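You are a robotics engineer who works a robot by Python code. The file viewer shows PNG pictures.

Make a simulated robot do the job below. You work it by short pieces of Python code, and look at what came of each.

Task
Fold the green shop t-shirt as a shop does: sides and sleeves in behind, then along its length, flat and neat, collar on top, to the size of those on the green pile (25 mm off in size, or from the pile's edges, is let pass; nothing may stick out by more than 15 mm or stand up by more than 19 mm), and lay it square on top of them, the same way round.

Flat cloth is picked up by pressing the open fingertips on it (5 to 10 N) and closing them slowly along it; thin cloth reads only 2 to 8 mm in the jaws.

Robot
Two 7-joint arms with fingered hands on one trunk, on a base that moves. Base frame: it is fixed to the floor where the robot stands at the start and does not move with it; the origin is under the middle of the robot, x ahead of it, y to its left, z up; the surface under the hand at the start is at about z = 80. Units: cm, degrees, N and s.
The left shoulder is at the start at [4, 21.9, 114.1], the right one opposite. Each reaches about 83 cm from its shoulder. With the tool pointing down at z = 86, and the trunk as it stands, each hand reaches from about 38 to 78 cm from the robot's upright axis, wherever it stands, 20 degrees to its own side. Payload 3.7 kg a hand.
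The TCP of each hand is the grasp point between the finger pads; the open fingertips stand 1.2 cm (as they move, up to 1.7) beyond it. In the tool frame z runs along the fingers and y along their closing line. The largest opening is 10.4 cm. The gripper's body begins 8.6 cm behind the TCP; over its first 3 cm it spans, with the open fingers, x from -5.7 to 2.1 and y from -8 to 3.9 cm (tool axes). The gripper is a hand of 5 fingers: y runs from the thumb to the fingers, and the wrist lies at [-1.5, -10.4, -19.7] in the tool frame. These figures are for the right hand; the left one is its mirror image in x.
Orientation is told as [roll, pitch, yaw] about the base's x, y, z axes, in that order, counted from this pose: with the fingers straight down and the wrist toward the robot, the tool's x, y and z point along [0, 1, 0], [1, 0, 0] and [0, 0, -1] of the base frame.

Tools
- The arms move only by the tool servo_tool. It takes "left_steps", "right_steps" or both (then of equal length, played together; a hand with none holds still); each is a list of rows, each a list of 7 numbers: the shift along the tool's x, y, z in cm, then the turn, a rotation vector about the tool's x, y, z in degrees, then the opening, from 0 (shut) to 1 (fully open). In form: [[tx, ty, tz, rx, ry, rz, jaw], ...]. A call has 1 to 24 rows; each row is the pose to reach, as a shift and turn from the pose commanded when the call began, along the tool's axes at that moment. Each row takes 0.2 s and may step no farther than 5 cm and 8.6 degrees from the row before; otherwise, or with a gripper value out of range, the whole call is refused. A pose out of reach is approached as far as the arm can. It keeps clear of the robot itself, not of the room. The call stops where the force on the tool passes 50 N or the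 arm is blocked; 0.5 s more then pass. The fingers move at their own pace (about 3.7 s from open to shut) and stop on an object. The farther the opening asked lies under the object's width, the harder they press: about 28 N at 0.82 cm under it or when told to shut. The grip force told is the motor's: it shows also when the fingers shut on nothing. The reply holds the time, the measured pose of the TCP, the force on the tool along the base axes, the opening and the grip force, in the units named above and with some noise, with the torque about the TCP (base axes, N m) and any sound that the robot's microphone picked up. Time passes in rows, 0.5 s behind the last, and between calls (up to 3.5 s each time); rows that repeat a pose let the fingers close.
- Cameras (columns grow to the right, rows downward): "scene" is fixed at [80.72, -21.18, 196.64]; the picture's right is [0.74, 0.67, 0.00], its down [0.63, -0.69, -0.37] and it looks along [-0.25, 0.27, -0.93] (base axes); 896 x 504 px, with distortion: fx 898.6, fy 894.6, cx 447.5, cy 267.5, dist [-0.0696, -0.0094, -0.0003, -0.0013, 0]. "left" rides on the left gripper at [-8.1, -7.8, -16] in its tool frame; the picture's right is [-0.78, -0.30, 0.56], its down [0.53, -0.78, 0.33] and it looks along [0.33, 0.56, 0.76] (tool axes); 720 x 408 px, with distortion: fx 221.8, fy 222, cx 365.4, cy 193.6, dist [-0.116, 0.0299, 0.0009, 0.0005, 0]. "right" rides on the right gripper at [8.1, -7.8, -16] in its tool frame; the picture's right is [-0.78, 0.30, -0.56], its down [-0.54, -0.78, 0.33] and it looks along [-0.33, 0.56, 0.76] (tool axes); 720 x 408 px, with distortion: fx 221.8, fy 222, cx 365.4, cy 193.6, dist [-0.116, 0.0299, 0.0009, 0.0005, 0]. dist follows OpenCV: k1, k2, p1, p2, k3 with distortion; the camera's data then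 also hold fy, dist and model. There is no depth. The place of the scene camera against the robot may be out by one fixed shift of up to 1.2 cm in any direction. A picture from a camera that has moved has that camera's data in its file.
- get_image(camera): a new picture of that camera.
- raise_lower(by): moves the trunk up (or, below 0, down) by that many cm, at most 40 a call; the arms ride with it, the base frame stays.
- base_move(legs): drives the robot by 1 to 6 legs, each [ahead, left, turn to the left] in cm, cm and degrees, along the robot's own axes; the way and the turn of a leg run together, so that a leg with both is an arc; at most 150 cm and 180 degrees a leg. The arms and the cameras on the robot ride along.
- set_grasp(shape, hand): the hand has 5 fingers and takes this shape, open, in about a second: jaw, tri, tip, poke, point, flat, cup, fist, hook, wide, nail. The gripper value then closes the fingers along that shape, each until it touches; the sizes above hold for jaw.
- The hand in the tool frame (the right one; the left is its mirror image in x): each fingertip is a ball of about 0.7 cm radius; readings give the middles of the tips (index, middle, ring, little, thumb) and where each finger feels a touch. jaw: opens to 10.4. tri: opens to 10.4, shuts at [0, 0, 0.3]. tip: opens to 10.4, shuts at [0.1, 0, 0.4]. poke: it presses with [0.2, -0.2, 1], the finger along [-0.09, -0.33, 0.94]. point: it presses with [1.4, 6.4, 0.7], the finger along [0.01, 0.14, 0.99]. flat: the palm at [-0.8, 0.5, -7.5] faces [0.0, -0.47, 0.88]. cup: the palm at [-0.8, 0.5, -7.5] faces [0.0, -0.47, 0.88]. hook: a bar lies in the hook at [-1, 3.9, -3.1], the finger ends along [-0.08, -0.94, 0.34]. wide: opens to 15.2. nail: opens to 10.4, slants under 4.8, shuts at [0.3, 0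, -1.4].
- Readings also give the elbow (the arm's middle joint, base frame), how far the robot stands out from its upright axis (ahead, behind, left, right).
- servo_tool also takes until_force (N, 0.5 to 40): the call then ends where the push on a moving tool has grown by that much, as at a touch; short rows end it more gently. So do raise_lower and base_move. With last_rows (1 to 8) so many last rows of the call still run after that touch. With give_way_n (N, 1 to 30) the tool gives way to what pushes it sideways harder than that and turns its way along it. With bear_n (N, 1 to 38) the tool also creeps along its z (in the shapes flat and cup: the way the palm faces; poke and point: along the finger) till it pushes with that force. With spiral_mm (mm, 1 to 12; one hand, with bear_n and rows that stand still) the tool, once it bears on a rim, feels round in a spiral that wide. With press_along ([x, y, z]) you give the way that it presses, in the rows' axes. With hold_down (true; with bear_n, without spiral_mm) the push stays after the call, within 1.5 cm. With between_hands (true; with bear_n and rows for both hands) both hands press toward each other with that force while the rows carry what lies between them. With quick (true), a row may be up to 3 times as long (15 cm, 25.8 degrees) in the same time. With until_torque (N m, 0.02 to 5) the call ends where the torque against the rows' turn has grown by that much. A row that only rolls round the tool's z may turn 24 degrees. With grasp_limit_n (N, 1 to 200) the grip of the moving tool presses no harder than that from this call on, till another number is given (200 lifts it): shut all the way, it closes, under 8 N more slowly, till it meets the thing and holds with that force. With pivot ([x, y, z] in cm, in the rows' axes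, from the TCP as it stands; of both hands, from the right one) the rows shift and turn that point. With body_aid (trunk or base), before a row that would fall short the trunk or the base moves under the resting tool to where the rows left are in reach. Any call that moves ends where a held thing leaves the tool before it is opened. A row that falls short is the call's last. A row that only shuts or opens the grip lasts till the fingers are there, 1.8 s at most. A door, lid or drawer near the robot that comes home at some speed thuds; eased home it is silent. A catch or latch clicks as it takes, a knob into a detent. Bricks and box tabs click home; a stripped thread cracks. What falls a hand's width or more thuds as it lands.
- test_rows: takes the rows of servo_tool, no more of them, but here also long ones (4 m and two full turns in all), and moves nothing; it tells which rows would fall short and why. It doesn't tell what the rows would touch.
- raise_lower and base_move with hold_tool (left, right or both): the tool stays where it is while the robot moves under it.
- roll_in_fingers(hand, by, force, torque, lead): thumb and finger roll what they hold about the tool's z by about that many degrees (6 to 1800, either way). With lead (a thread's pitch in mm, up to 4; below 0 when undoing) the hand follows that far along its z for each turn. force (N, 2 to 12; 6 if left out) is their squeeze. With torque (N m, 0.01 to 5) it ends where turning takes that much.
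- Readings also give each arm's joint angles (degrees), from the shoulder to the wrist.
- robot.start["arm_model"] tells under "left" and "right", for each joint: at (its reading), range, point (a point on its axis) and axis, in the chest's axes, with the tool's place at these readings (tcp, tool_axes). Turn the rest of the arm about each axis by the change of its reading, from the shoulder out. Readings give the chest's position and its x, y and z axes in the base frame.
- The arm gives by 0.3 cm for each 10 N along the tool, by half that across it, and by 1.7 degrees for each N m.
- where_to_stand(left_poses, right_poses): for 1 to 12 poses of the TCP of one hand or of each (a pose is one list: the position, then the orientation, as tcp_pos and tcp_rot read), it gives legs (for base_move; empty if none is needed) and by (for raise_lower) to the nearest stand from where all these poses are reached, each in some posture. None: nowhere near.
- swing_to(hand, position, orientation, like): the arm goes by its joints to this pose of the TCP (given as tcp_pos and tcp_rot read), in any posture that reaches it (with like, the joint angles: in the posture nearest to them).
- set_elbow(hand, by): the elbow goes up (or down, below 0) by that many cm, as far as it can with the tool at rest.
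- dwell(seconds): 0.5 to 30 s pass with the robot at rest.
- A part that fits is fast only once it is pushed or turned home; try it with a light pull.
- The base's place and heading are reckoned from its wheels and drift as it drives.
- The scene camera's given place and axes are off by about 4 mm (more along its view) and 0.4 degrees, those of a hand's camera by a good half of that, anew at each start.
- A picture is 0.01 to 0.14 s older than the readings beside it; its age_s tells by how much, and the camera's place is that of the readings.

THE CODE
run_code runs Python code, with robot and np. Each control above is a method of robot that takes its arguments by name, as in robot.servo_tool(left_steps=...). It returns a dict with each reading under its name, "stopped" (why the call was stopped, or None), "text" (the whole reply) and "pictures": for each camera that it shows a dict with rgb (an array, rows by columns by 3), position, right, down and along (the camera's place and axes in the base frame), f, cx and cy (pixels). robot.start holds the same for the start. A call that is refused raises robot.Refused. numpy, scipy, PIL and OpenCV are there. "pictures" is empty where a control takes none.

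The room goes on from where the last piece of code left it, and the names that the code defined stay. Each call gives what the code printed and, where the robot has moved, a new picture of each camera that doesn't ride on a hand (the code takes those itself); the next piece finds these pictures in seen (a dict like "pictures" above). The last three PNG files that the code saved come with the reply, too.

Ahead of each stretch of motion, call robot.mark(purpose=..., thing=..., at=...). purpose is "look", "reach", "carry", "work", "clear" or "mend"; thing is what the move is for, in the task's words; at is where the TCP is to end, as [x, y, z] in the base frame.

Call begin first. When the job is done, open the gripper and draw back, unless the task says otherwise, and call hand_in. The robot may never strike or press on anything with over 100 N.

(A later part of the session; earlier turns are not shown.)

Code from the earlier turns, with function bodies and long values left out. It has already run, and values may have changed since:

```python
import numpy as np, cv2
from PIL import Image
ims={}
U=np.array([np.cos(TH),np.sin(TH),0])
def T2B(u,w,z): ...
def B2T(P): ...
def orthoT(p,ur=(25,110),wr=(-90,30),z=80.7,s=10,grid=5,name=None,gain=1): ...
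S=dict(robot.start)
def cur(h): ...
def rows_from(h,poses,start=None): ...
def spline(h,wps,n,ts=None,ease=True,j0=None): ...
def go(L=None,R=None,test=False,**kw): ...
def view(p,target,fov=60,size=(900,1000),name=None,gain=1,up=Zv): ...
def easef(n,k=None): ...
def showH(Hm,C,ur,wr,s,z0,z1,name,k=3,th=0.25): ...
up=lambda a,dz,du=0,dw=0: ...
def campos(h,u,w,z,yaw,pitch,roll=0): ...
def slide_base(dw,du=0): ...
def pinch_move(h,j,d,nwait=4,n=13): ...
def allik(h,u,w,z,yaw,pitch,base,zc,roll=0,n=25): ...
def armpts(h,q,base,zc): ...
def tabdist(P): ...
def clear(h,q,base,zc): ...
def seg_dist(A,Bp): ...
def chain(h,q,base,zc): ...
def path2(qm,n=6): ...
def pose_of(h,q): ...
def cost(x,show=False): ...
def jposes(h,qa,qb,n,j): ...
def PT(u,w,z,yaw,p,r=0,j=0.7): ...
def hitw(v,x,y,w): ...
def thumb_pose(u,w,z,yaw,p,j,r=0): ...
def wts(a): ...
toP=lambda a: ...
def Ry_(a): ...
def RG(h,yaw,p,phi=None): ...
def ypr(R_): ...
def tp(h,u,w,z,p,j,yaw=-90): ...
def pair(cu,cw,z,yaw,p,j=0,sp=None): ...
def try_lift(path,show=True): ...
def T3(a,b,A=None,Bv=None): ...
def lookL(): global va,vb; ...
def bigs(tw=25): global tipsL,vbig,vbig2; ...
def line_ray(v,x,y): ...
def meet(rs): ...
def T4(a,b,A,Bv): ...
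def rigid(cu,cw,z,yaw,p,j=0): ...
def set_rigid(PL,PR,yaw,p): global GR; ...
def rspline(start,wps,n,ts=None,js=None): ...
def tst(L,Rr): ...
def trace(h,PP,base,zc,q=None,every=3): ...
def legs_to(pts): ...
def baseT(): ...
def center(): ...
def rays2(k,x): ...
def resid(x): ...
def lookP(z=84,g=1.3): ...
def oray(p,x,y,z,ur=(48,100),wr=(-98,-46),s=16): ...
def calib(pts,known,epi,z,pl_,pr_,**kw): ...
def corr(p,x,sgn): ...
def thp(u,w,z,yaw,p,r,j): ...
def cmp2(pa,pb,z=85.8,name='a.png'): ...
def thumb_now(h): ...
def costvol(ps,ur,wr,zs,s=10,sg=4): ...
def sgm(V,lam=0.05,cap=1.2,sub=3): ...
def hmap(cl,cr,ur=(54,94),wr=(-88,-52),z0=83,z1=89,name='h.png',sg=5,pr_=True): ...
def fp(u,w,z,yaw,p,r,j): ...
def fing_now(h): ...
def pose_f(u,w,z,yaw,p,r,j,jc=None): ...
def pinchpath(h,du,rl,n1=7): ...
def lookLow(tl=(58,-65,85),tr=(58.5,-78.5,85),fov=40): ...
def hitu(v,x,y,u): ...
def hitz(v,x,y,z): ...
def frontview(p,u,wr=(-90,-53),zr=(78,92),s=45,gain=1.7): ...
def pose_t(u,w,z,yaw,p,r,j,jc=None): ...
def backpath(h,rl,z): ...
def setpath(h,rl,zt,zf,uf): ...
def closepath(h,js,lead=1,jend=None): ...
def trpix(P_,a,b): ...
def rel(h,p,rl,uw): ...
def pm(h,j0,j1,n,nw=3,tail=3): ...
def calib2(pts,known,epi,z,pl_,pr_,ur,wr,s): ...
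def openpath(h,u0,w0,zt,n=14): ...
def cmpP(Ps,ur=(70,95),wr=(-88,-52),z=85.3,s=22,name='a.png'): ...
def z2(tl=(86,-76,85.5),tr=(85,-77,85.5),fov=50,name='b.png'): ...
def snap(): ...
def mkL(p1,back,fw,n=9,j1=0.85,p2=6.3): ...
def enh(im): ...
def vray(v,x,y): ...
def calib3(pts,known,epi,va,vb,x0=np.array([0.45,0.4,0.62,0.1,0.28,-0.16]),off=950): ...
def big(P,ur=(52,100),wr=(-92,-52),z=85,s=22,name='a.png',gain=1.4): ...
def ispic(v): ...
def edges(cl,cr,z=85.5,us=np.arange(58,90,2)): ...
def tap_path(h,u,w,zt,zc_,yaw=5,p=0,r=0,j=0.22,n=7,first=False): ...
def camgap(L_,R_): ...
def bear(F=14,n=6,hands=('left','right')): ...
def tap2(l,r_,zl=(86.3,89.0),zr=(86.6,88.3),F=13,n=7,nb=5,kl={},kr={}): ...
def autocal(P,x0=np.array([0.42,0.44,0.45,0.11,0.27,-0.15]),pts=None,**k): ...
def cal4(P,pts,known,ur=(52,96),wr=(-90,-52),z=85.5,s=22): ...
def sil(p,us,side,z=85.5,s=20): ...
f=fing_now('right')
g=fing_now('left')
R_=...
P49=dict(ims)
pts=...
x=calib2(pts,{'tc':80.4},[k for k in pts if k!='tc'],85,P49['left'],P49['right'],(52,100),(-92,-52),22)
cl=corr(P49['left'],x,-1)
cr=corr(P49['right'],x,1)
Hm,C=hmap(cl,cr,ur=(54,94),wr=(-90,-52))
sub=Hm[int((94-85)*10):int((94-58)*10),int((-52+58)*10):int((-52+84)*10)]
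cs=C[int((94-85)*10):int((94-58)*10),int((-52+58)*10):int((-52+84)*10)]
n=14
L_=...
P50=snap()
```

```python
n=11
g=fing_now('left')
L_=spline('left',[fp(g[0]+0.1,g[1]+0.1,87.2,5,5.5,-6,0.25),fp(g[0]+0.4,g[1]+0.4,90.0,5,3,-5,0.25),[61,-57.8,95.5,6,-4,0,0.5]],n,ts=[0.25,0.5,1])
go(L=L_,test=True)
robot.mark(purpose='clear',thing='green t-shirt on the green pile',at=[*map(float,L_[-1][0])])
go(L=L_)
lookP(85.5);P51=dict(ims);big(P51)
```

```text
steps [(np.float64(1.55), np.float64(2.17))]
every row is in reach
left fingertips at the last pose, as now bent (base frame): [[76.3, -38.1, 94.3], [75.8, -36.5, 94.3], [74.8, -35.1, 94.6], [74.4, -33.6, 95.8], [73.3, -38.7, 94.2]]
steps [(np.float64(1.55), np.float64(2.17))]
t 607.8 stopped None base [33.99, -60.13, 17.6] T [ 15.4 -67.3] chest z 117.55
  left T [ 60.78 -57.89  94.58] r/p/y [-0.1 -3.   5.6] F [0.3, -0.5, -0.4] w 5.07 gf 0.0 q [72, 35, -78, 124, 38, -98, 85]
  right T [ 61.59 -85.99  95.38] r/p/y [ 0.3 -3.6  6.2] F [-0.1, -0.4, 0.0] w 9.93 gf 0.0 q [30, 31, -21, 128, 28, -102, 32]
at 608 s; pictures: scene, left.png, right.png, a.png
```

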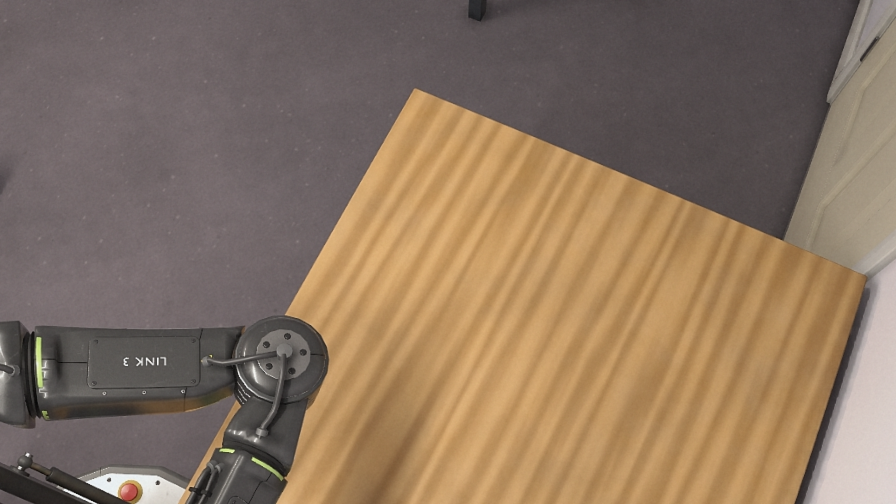

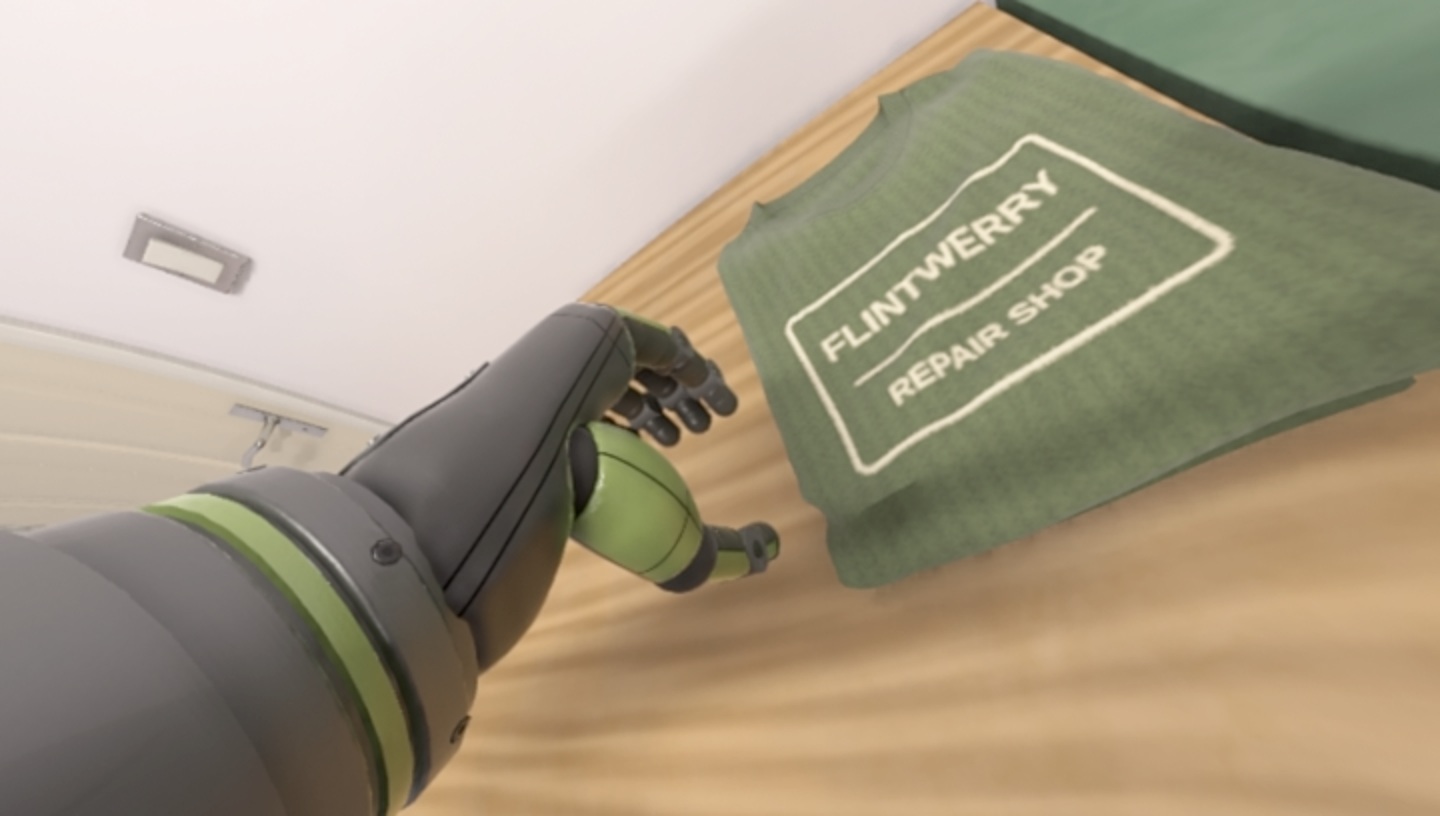

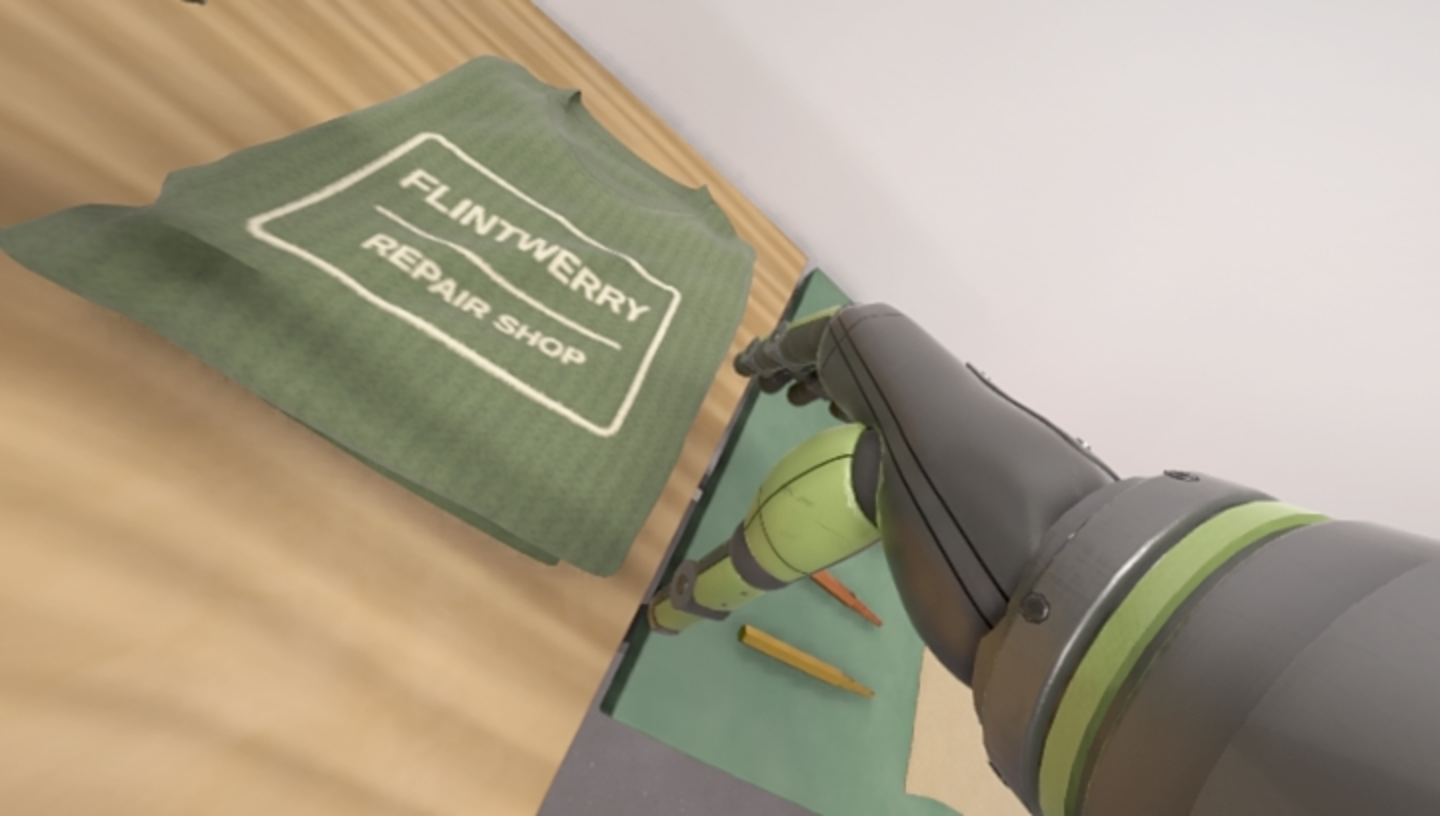

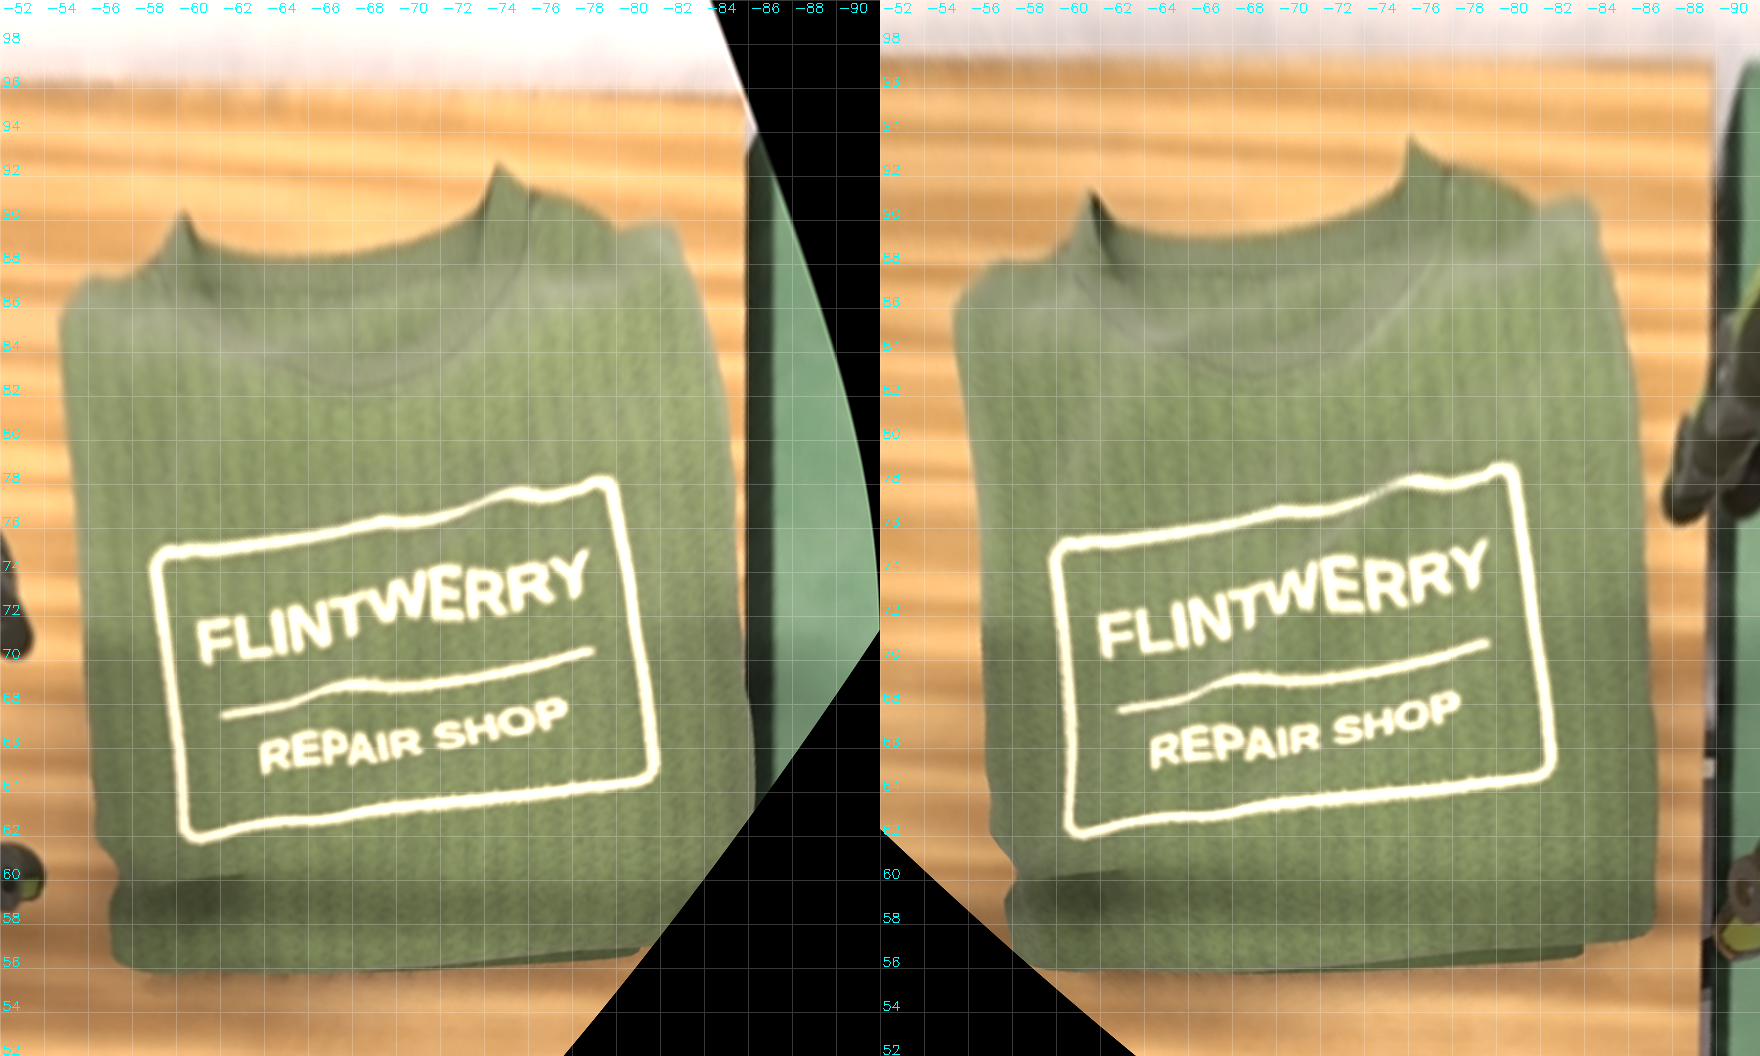

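```python
pts={'tc':((745,99),(1714,60)),'TL':((160,556),(1060,547)),'TR':((608,485),(1510,471)),'BL':((192,835),(1076,831)),'BR':((651,776),(1547,770)),'tipL':((184,209),(1090,189)),'tipR':((499,162),(1410,135)),'l1':((224,716),(1121,710)),'l2':((591,652),(1486,643))}
x=calib2(pts,{'tc':80.4},[k for k in pts if k!='tc'],85,P51['left'],P51['right'],(52,100),(-92,-52),22)
cl=corr(P51['left'],x,-1);cr=corr(P51['right'],x,1)
def hmap2(cl,cr,ur=(54,94),wr=(-90,-52),sg=4,zr=(83.4,88.6)):
    zs=np.arange(*zr,0.1);V=costvol([cl,cr],ur,wr,zs,sg=sg);I=sgm(V,lam=0.03)
    I=cv2.resize(I.astype(np.uint8),None,fx=3,fy=3,interpolation=cv2.INTER_NEAREST)[:V.shape[1],:V.shape[2]].astype(int)
    Hm=zs[I];C=np.take_along_axis(V,I[None],0)[0];showH(Hm,C,ur,wr,10,84,88,'h.png',k=2,th=0.15)
    ws=np.arange(-56,-87,-2);print('    ',' '.join('%5d'%w for w in ws))
    for u in list(range(90,65,-2))+list(range(64,56,-1)):
        r=int((ur[1]-u)*10);print('%4d'%u,' '.join(('%5.1f'%Hm[r,int((wr[1]-w)*10)] if C[r,int((wr[1]-w)*10)]>0.3 else '    .') for w in ws))
    sub=Hm[int((94-84)*10):int((94-58)*10),60:320];cs=C[int((94-84)*10):int((94-58)*10),60:320]
    print('pct',np.percentile(sub[cs>0.4],[1,10,50,90,99,99.8]).round(2));return Hm,C
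Hm,C=hmap2(cl,cr)
res=edges(cl,cr)
va=view(P51['left'],T2B(60,-60.5,86),fov=30,size=(900,800),gain=1.7,up=U);vb=view(P51['right'],T2B(60,-60.5,86),fov=26,size=(900,800),gain=1.7)
Image.fromarray(np.hstack([va['rgb'],vb['rgb']])).save('b.png')
```

```text
[ 0.47  0.47  0.33  0.08  0.26 -0.17]
   tc [104.3 -90.7  80.4] 0.02
   TL [ 74.6 -59.9  85.4] 0.0
   TR [ 77.3 -79.9  86. ] 0.01
   BL [ 61.5 -61.6  86.7] 0.02
   BR [ 64.2 -81.6  86.3] 0.03
   tipL [ 91. -61.  85.] 0.01
   tipR [ 92.8 -75.4  85.3] 0.01
   l1 [ 67.2 -62.8  85.6] 0.0
   l2 [ 69.6 -78.9  86.4] 0.01
       -56   -58   -60   -62   -64   -66   -68   -70   -72   -74   -76   -78   -80   -82   -84   -86
  90  85.2  85.6  84.6  84.7  84.5  87.4  84.2  84.0  84.2  87.6  84.7  86.6  86.5  86.7  86.3  84.0
  88  85.0  86.4  84.5  84.5  85.3  87.1  85.7  88.5  84.3  88.5  85.1  88.0  87.9  87.9  85.5  84.7
  86  87.5  87.8  84.9  84.9  84.3  87.0  84.4  84.3  84.6  84.9  85.1  85.7  85.9  86.4  86.0  85.2
  84  86.0  85.8  85.7  85.6  85.4  86.7  84.9  84.8  85.2  85.5  85.8  86.0  86.1  86.4     .  85.1
  82  85.9  86.1  86.0  85.9  86.1  86.2  85.8  85.6  85.6  85.7  85.8  85.7  85.9  86.3  86.5  84.7
  80  85.5  86.0  85.7  85.9  86.1  85.9  85.6  85.6  85.6  85.4  85.5  85.7  86.0  86.4  86.4  86.3
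  78  85.3  85.8  85.5  85.8  85.7  85.4  85.3  85.4  85.4  85.4  85.5  85.6  86.1  86.2  86.2  85.1
  76  85.1  85.8  85.5  85.6  85.3  85.1  85.2  85.4  85.3  85.6  85.8  85.7  86.1  86.2  86.2  85.4
  74  85.3  85.7  85.4  85.4  85.3  85.4  85.6  85.7  86.0  86.1  85.7  86.0  86.3  86.2  86.2  85.6
  72  85.4  85.8  85.4  85.3  85.3  85.4  85.5  86.1  86.3  85.6  85.7  86.1  86.3  86.2  86.2  85.5
  70  85.5  85.8  85.5  85.3  85.3  85.3  85.5  86.1  85.7  85.5  85.7  86.0  86.3  86.3  86.3  88.5
  68  85.5  86.0  85.7  85.6  85.3  85.6  85.8  85.6  85.4  85.5  85.9  86.3  86.3  86.3  86.4  88.4
  66  85.7  86.0  85.9  85.9  86.0  86.2  85.9  85.4  85.5  85.9  86.2  86.4  86.2  86.2  86.4  88.0
  64  85.7  86.0  86.3  86.3  86.2  86.2  85.8  85.9  86.1  86.2  86.0  86.0  86.0  86.2  86.4  87.0
  63  85.6  86.0  86.4  86.5  86.4  86.3  86.0  86.1  86.0  85.9  85.8  85.9  86.0  86.3  86.4     .
  62  85.7  86.0  86.5  86.6  86.5  86.3  86.1  86.0  85.8  85.4  85.4  85.9  86.0  86.3  86.4     .
  61  85.3  85.9  86.7  86.7  86.8  86.6  86.0  85.4  85.2  85.2  85.5  85.9  86.1  86.2     .     .
  60  84.9  85.5  86.7  87.0  87.0  86.5  85.7  85.1  85.0  85.2  85.6  86.0  86.1  86.2     .     .
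  59     .  85.6  86.7  86.9  86.6  86.0  85.2  84.9  85.0  85.2  85.6  86.0  86.1  86.0     .     .
  58     .  85.7  86.6  85.8  85.9  85.6  85.1  85.0  85.0  85.3  85.6  85.9  85.9     .     .     .
  57     .     .  86.0  85.4  85.6  85.4  85.1  85.0  85.0  85.2  85.3  85.6  85.1  83.4     .     .
pct [85.  85.3 85.8 86.3 86.9 87. ]
 58  L  -57.8  -57.6 ->  -57.8 z 85.7 | R    nan  -86.3 ->    nan z  nan | width   nan
 60  L  -58.1  -58.1 ->  -58.1 z 85.5 | R    nan  -86.3 ->    nan z  nan | width   nan
 62  L  -57.1  -57.0 ->  -57.2 z 85.8 | R    nan  -86.5 ->    nan z  nan | width   nan
 64  L  -57.0  -56.9 ->  -57.2 z 85.8 | R    nan  -86.5 ->    nan z  nan | width   nan
 66  L  -57.0  -56.8 ->  -57.1 z 85.9 | R    nan  -86.3 ->    nan z  nan | width   nan
 68  L  -56.8  -56.6 ->  -56.9 z 85.8 | R    nan  -86.1 ->    nan z  nan | width   nan
 70  L  -56.6  -56.6 ->  -56.7 z 85.6 | R  -86.3  -86.0 ->  -85.8 z 86.2 | width  29.1
 72  L  -56.5  -56.5 ->  -56.6 z 85.6 | R  -86.0  -85.9 ->  -85.8 z 85.8 | width  29.2
 74  L  -56.5  -56.5 ->  -56.4 z 85.3 | R  -86.0  -85.8 ->  -85.6 z 86.0 | width  29.3
 76  L  -56.4  -56.4 ->  -56.3 z 85.4 | R  -86.0  -85.8 ->  -85.6 z 85.9 | width  29.3
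 78  L  -56.2  -56.2 ->  -56.2 z 85.5 | R  -86.0  -85.6 ->  -85.4 z 86.2 | width  29.2
 80  L  -56.0  -55.9 ->  -56.0 z 85.6 | R  -85.7  -85.5 ->  -85.3 z 86.0 | width  29.3
 82  L  -55.8  -55.6 ->  -56.0 z 85.9 | R  -85.5  -85.2 ->  -85.1 z 86.1 | width  29.1
 84  L  -55.6  -55.4 ->  -55.9 z 86.1 | R  -85.0  -84.8 ->  -84.6 z 86.0 | width  28.7
 86  L  -56.2  -56.2 ->  -56.2 z 85.5 | R  -84.5  -84.2 ->  -84.2 z 85.9 | width  27.9
 88  L  -58.6  -58.6 ->  -58.6 z 85.5 | R  -83.7  -83.7 ->  -83.7 z 85.5 | width  25.1
at 608 s; pictures: h.png, b.png
```

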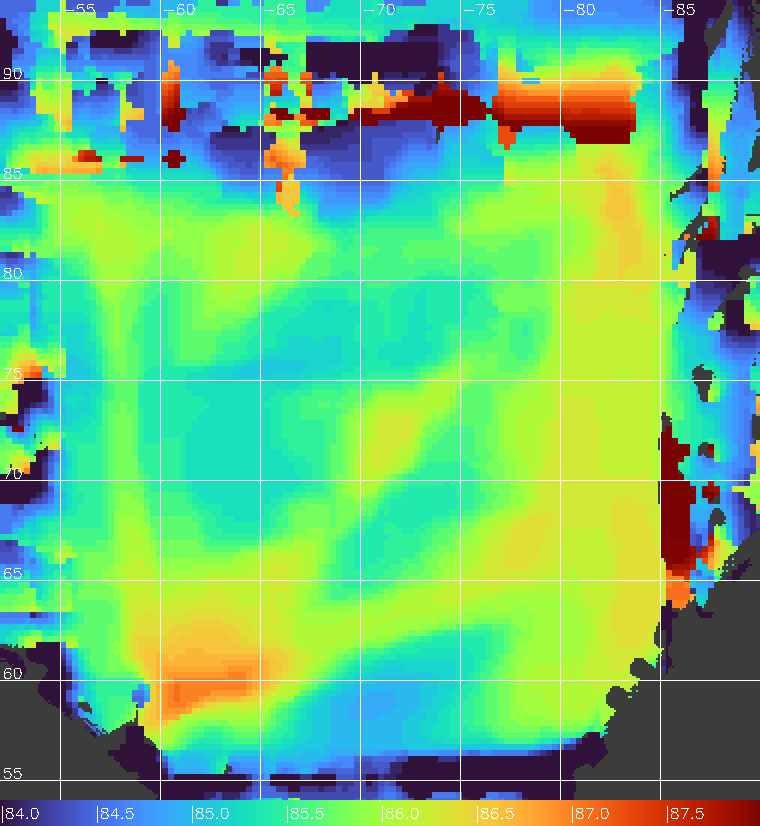

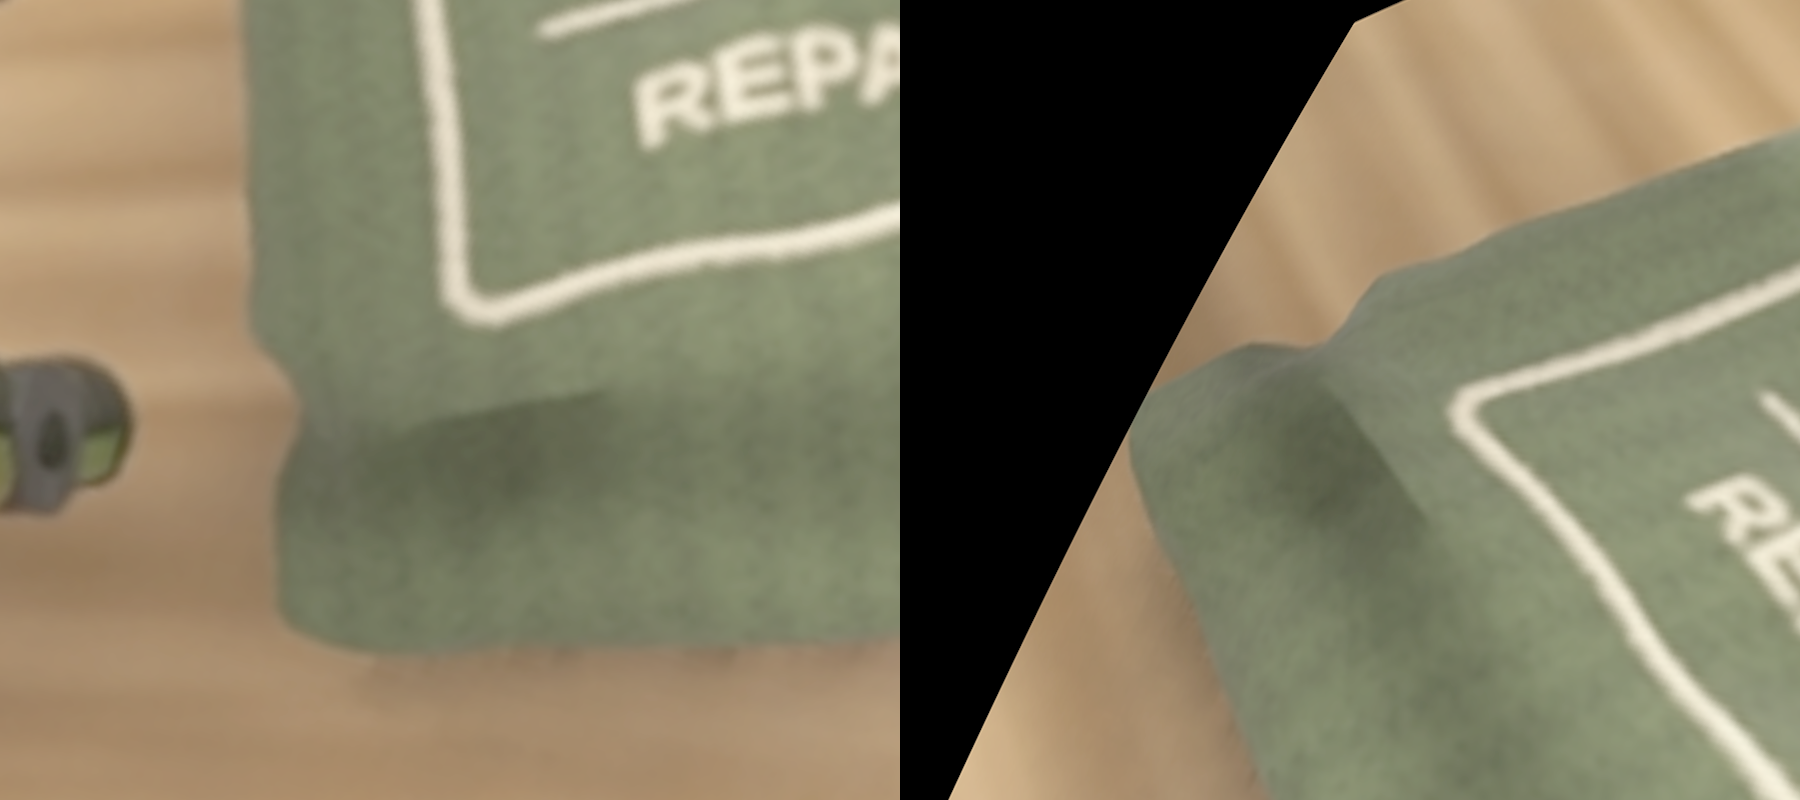

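```python
n=18
L_=spline('left',[[70,-58.5,93.5,5.5,1,0,0.8],fp(86.6,-59.4,89.3,5,8,0,1.0),fp(87.3,-59.4,87.3,5,9,0,1.0),fp(87.3,-59.4,85.9,5,9,0,1.0)],n,ts=[0.33,0.72,0.87,1])
L2=[pose_f(87.3,-59.4,84.8,5,9,0,1.0),pose_f(89.1,-59.4,84.8,5,8.5,0,1.0)]
print(robot.test_rows(left_steps=rows_from('left',L_+L2))['text'][:200])
robot.mark(purpose='mend',thing='slack in the top layer of the green t-shirt',at=[*map(float,L2[-1][0])])
go(L=L_)
P52=snap();z2(tl=(87.5,-60,85.5),tr=(87.5,-60,85.5),fov=30)
P_,R_=cur('left')
for t in S['left_fingertips']: print(B2T(P_+R_@np.array(t)).round(2))
```

```text
every row is in reach
left fingertips at the last pose, as now bent (base frame): [[100.1, -32.9, 85.1], [99.6, -31.3, 85.1], [99.0, -29.7, 85.5], [98.8, -28.1, 86.7], [93.8, -34.8, 86.2]]
steps [(np.float64(2.37), np.float64(1.4))]
t 612.4 stopped None base [33.99, -60.13, 17.6] T [ 15.4 -67.3] chest z 117.49
  left T [ 81.56 -59.9   87.12] r/p/y [0.2 8.9 4.9] F [0.1, -0.5, -0.4] w 10.14 gf 0.0 q [74, 8, -75, 50, 49, -69, 47]
  right T [ 61.59 -86.03  95.37] r/p/y [ 0.3 -3.6  6.2] F [-0.1, 0.0, 0.1] w 9.93 gf 0.0 q [30, 31, -21, 128, 28, -102, 32]
[ 87.22 -60.03  85.89]
[ 87.07 -58.41  85.77]
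[ 87.22 -56.6   86.07]
[ 87.13 -55.02  88.19]
[ 75.7  -60.44  87.8 ]
at 612 s; pictures: scene, b.png
```

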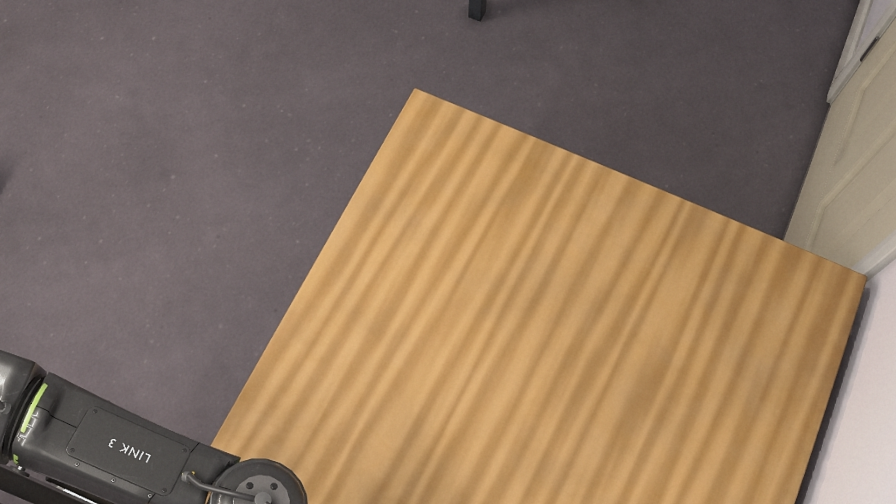

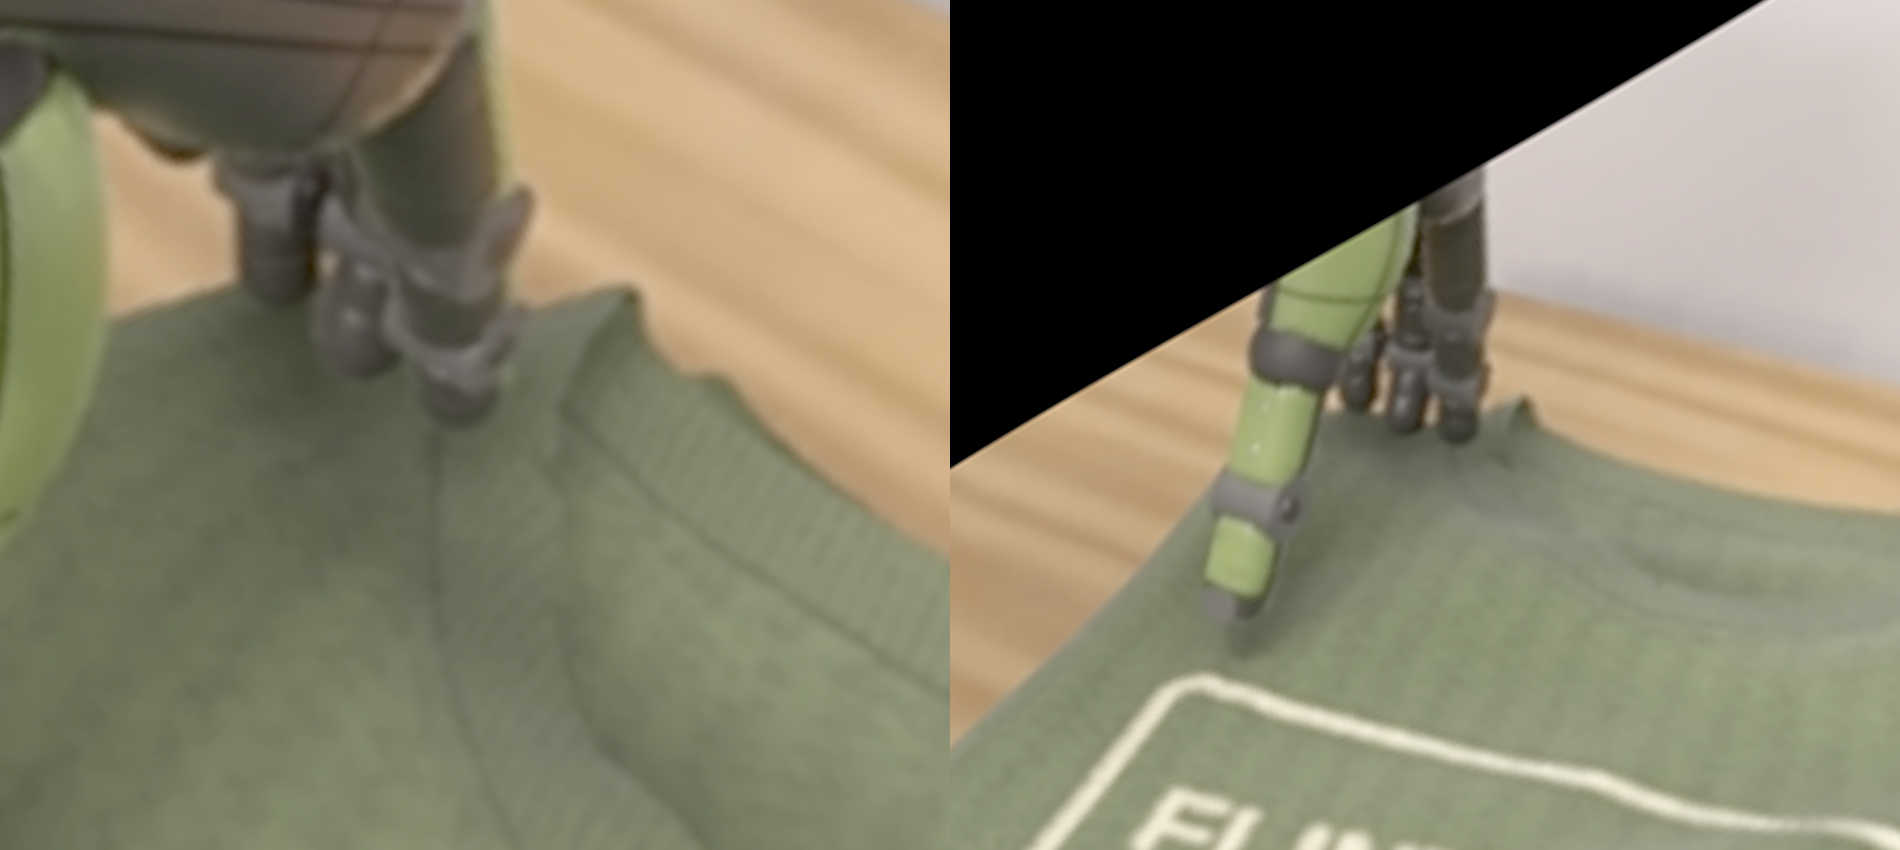

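```python
f0=fing_now('left');print(f0)
L_=[pose_f(f0[0]+0.2,f0[1],f0[2]-z,5,9,0,1.0) for z in(0.3,0.55,0.6,0.6,0.6)]+[pose_f(f0[0]+0.2+1.7*x,f0[1],f0[2]-0.6,5,9-0.5*x,0,1.0) for x in easef(8)]
r=go(L=L_,bear_n=4)
P_,R_=cur('left')
for t in S['left_fingertips']: print(B2T(P_+R_@np.array(t)).round(2))
P53=snap();z2(tl=(88,-60,85.5),tr=(88,-60,85.5),fov=30)
def rcmp(Ps,name='a.png'):
    Image.fromarray(np.hstack([orthoT(p_['right'],(52,96),(-90,-52),z=85.5,s=22,grid=2,gain=1.5) for p_ in Ps])).save(name)
rcmp([P52,P53])
```

```text
[ 87.25408408 -59.40655264  85.8197627 ]
steps [(np.float64(0.35), np.float64(0.26))]
t 615.4 stopped None base [33.99, -60.13, 17.6] T [ 15.4 -67.3] chest z 117.47
  left T [ 83.4  -59.94  86.24] r/p/y [0.2 8.  5.5] F [-1.8, -1.1, 3.0] w 10.17 gf 0.2 q [74, 4, -74, 39, 49, -65, 43]
  right T [ 61.59 -86.03  95.38] r/p/y [ 0.4 -3.6  6.2] F [0.0, -0.1, 0.2] w 9.93 gf 0.0 q [30, 31, -21, 128, 28, -102, 32]
[ 89.08 -60.02  85.1 ]
[ 89.36 -58.22  85.1 ]
[ 89.04 -56.59  85.28]
[ 88.9  -55.01  87.4 ]
[ 77.54 -60.55  86.83]
at 615 s; pictures: scene, b.png, a.png
```

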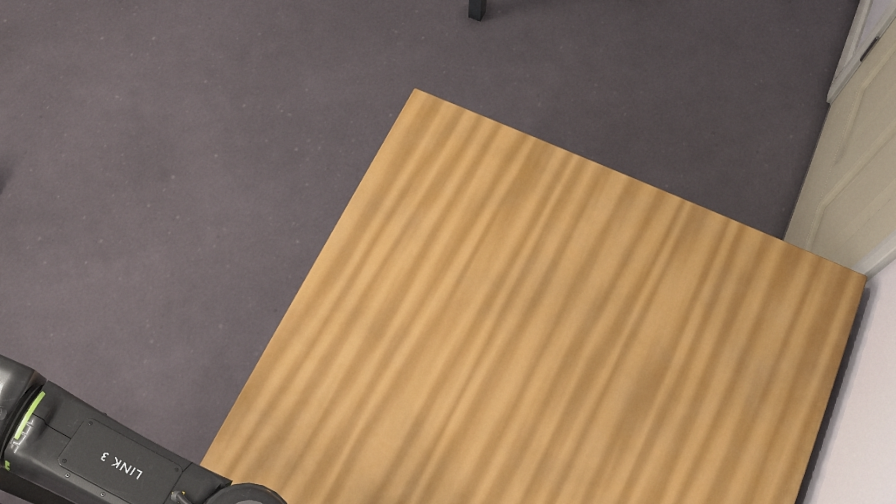

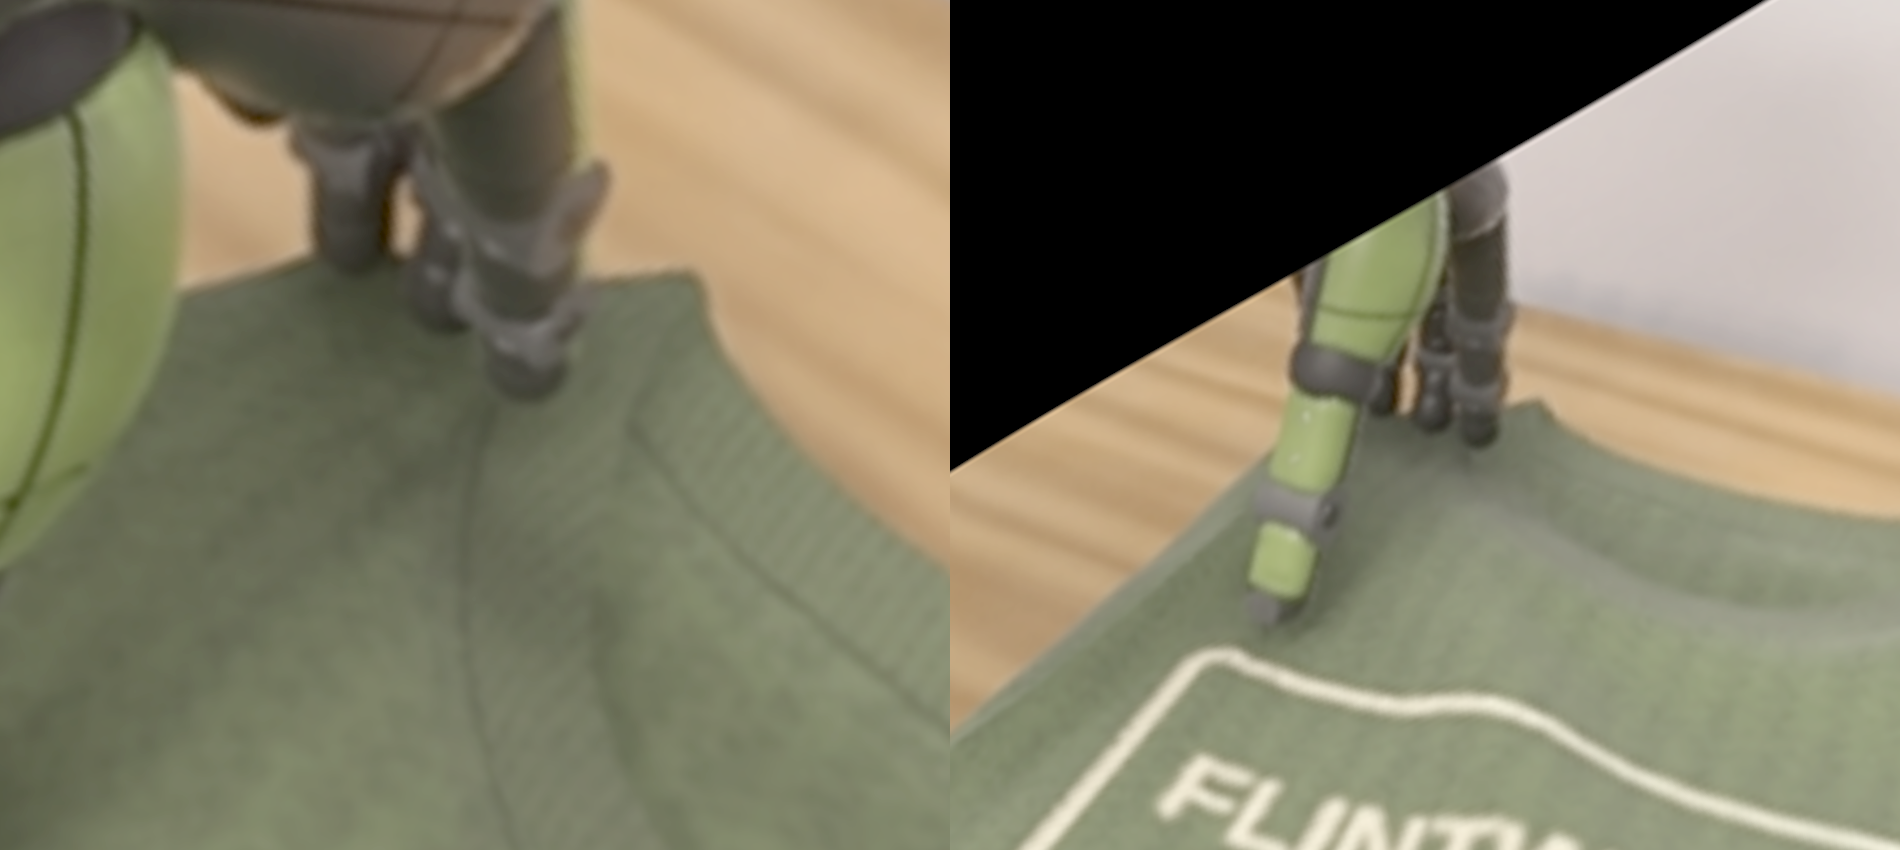

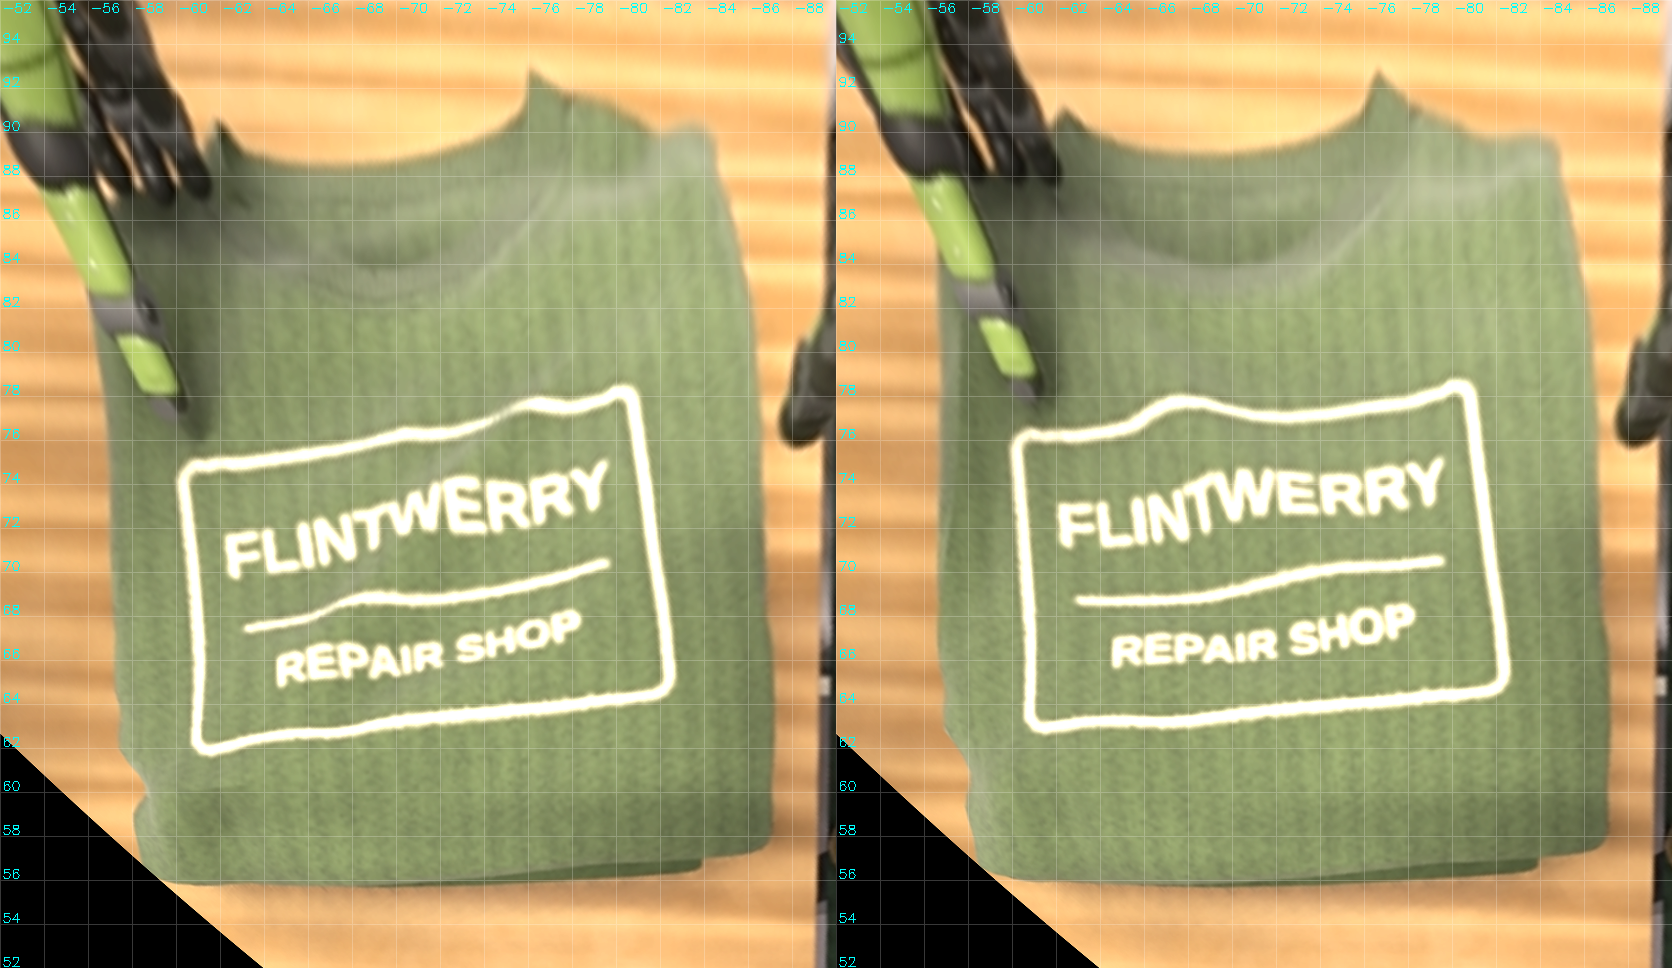

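```python
n=19
f0=fing_now('left')
L_=spline('left',[fp(f0[0]-0.1,f0[1],87.4,5,8,0,1.0),[79,-59.3,91.5,5.3,3,0,1.0],[69,-58.2,95,5.7,-2,0,1.0],[60,-57.5,96.5,6,-5,0,1.0]],n,ts=[0.14,0.38,0.72,1])
go(L=L_,test=True)
robot.mark(purpose='clear',thing='green t-shirt on the green pile',at=[*map(float,L_[-1][0])])
go(L=L_)
lookP(85.5);P54=dict(ims);big(P54)
```

```text
steps [(np.float64(2.09), np.float64(1.68))]
every row is in reach
left fingertips at the last pose, as now bent (base frame): [[79.6, -36.0, 96.7], [79.3, -34.3, 96.7], [78.4, -32.8, 96.9], [77.4, -31.6, 98.8], [68.5, -39.9, 95.9]]
steps [(np.float64(2.09), np.float64(1.68))]
t 620.1 stopped None base [33.99, -60.13, 17.6] T [ 15.4 -67.3] chest z 117.53
  left T [ 60.13 -57.26  96.56] r/p/y [-0.3 -4.3  5.9] F [0.3, -0.1, -0.5] w 10.14 gf 0.1 q [71, 35, -74, 127, 38, -102, 84]
  right T [ 61.58 -85.98  95.38] r/p/y [ 0.3 -3.6  6.2] F [-0.1, -0.2, 0.2] w 9.93 gf 0.0 q [30, 31, -21, 128, 28, -102, 32]
at 620 s; pictures: scene, left.png, right.png, a.png
```

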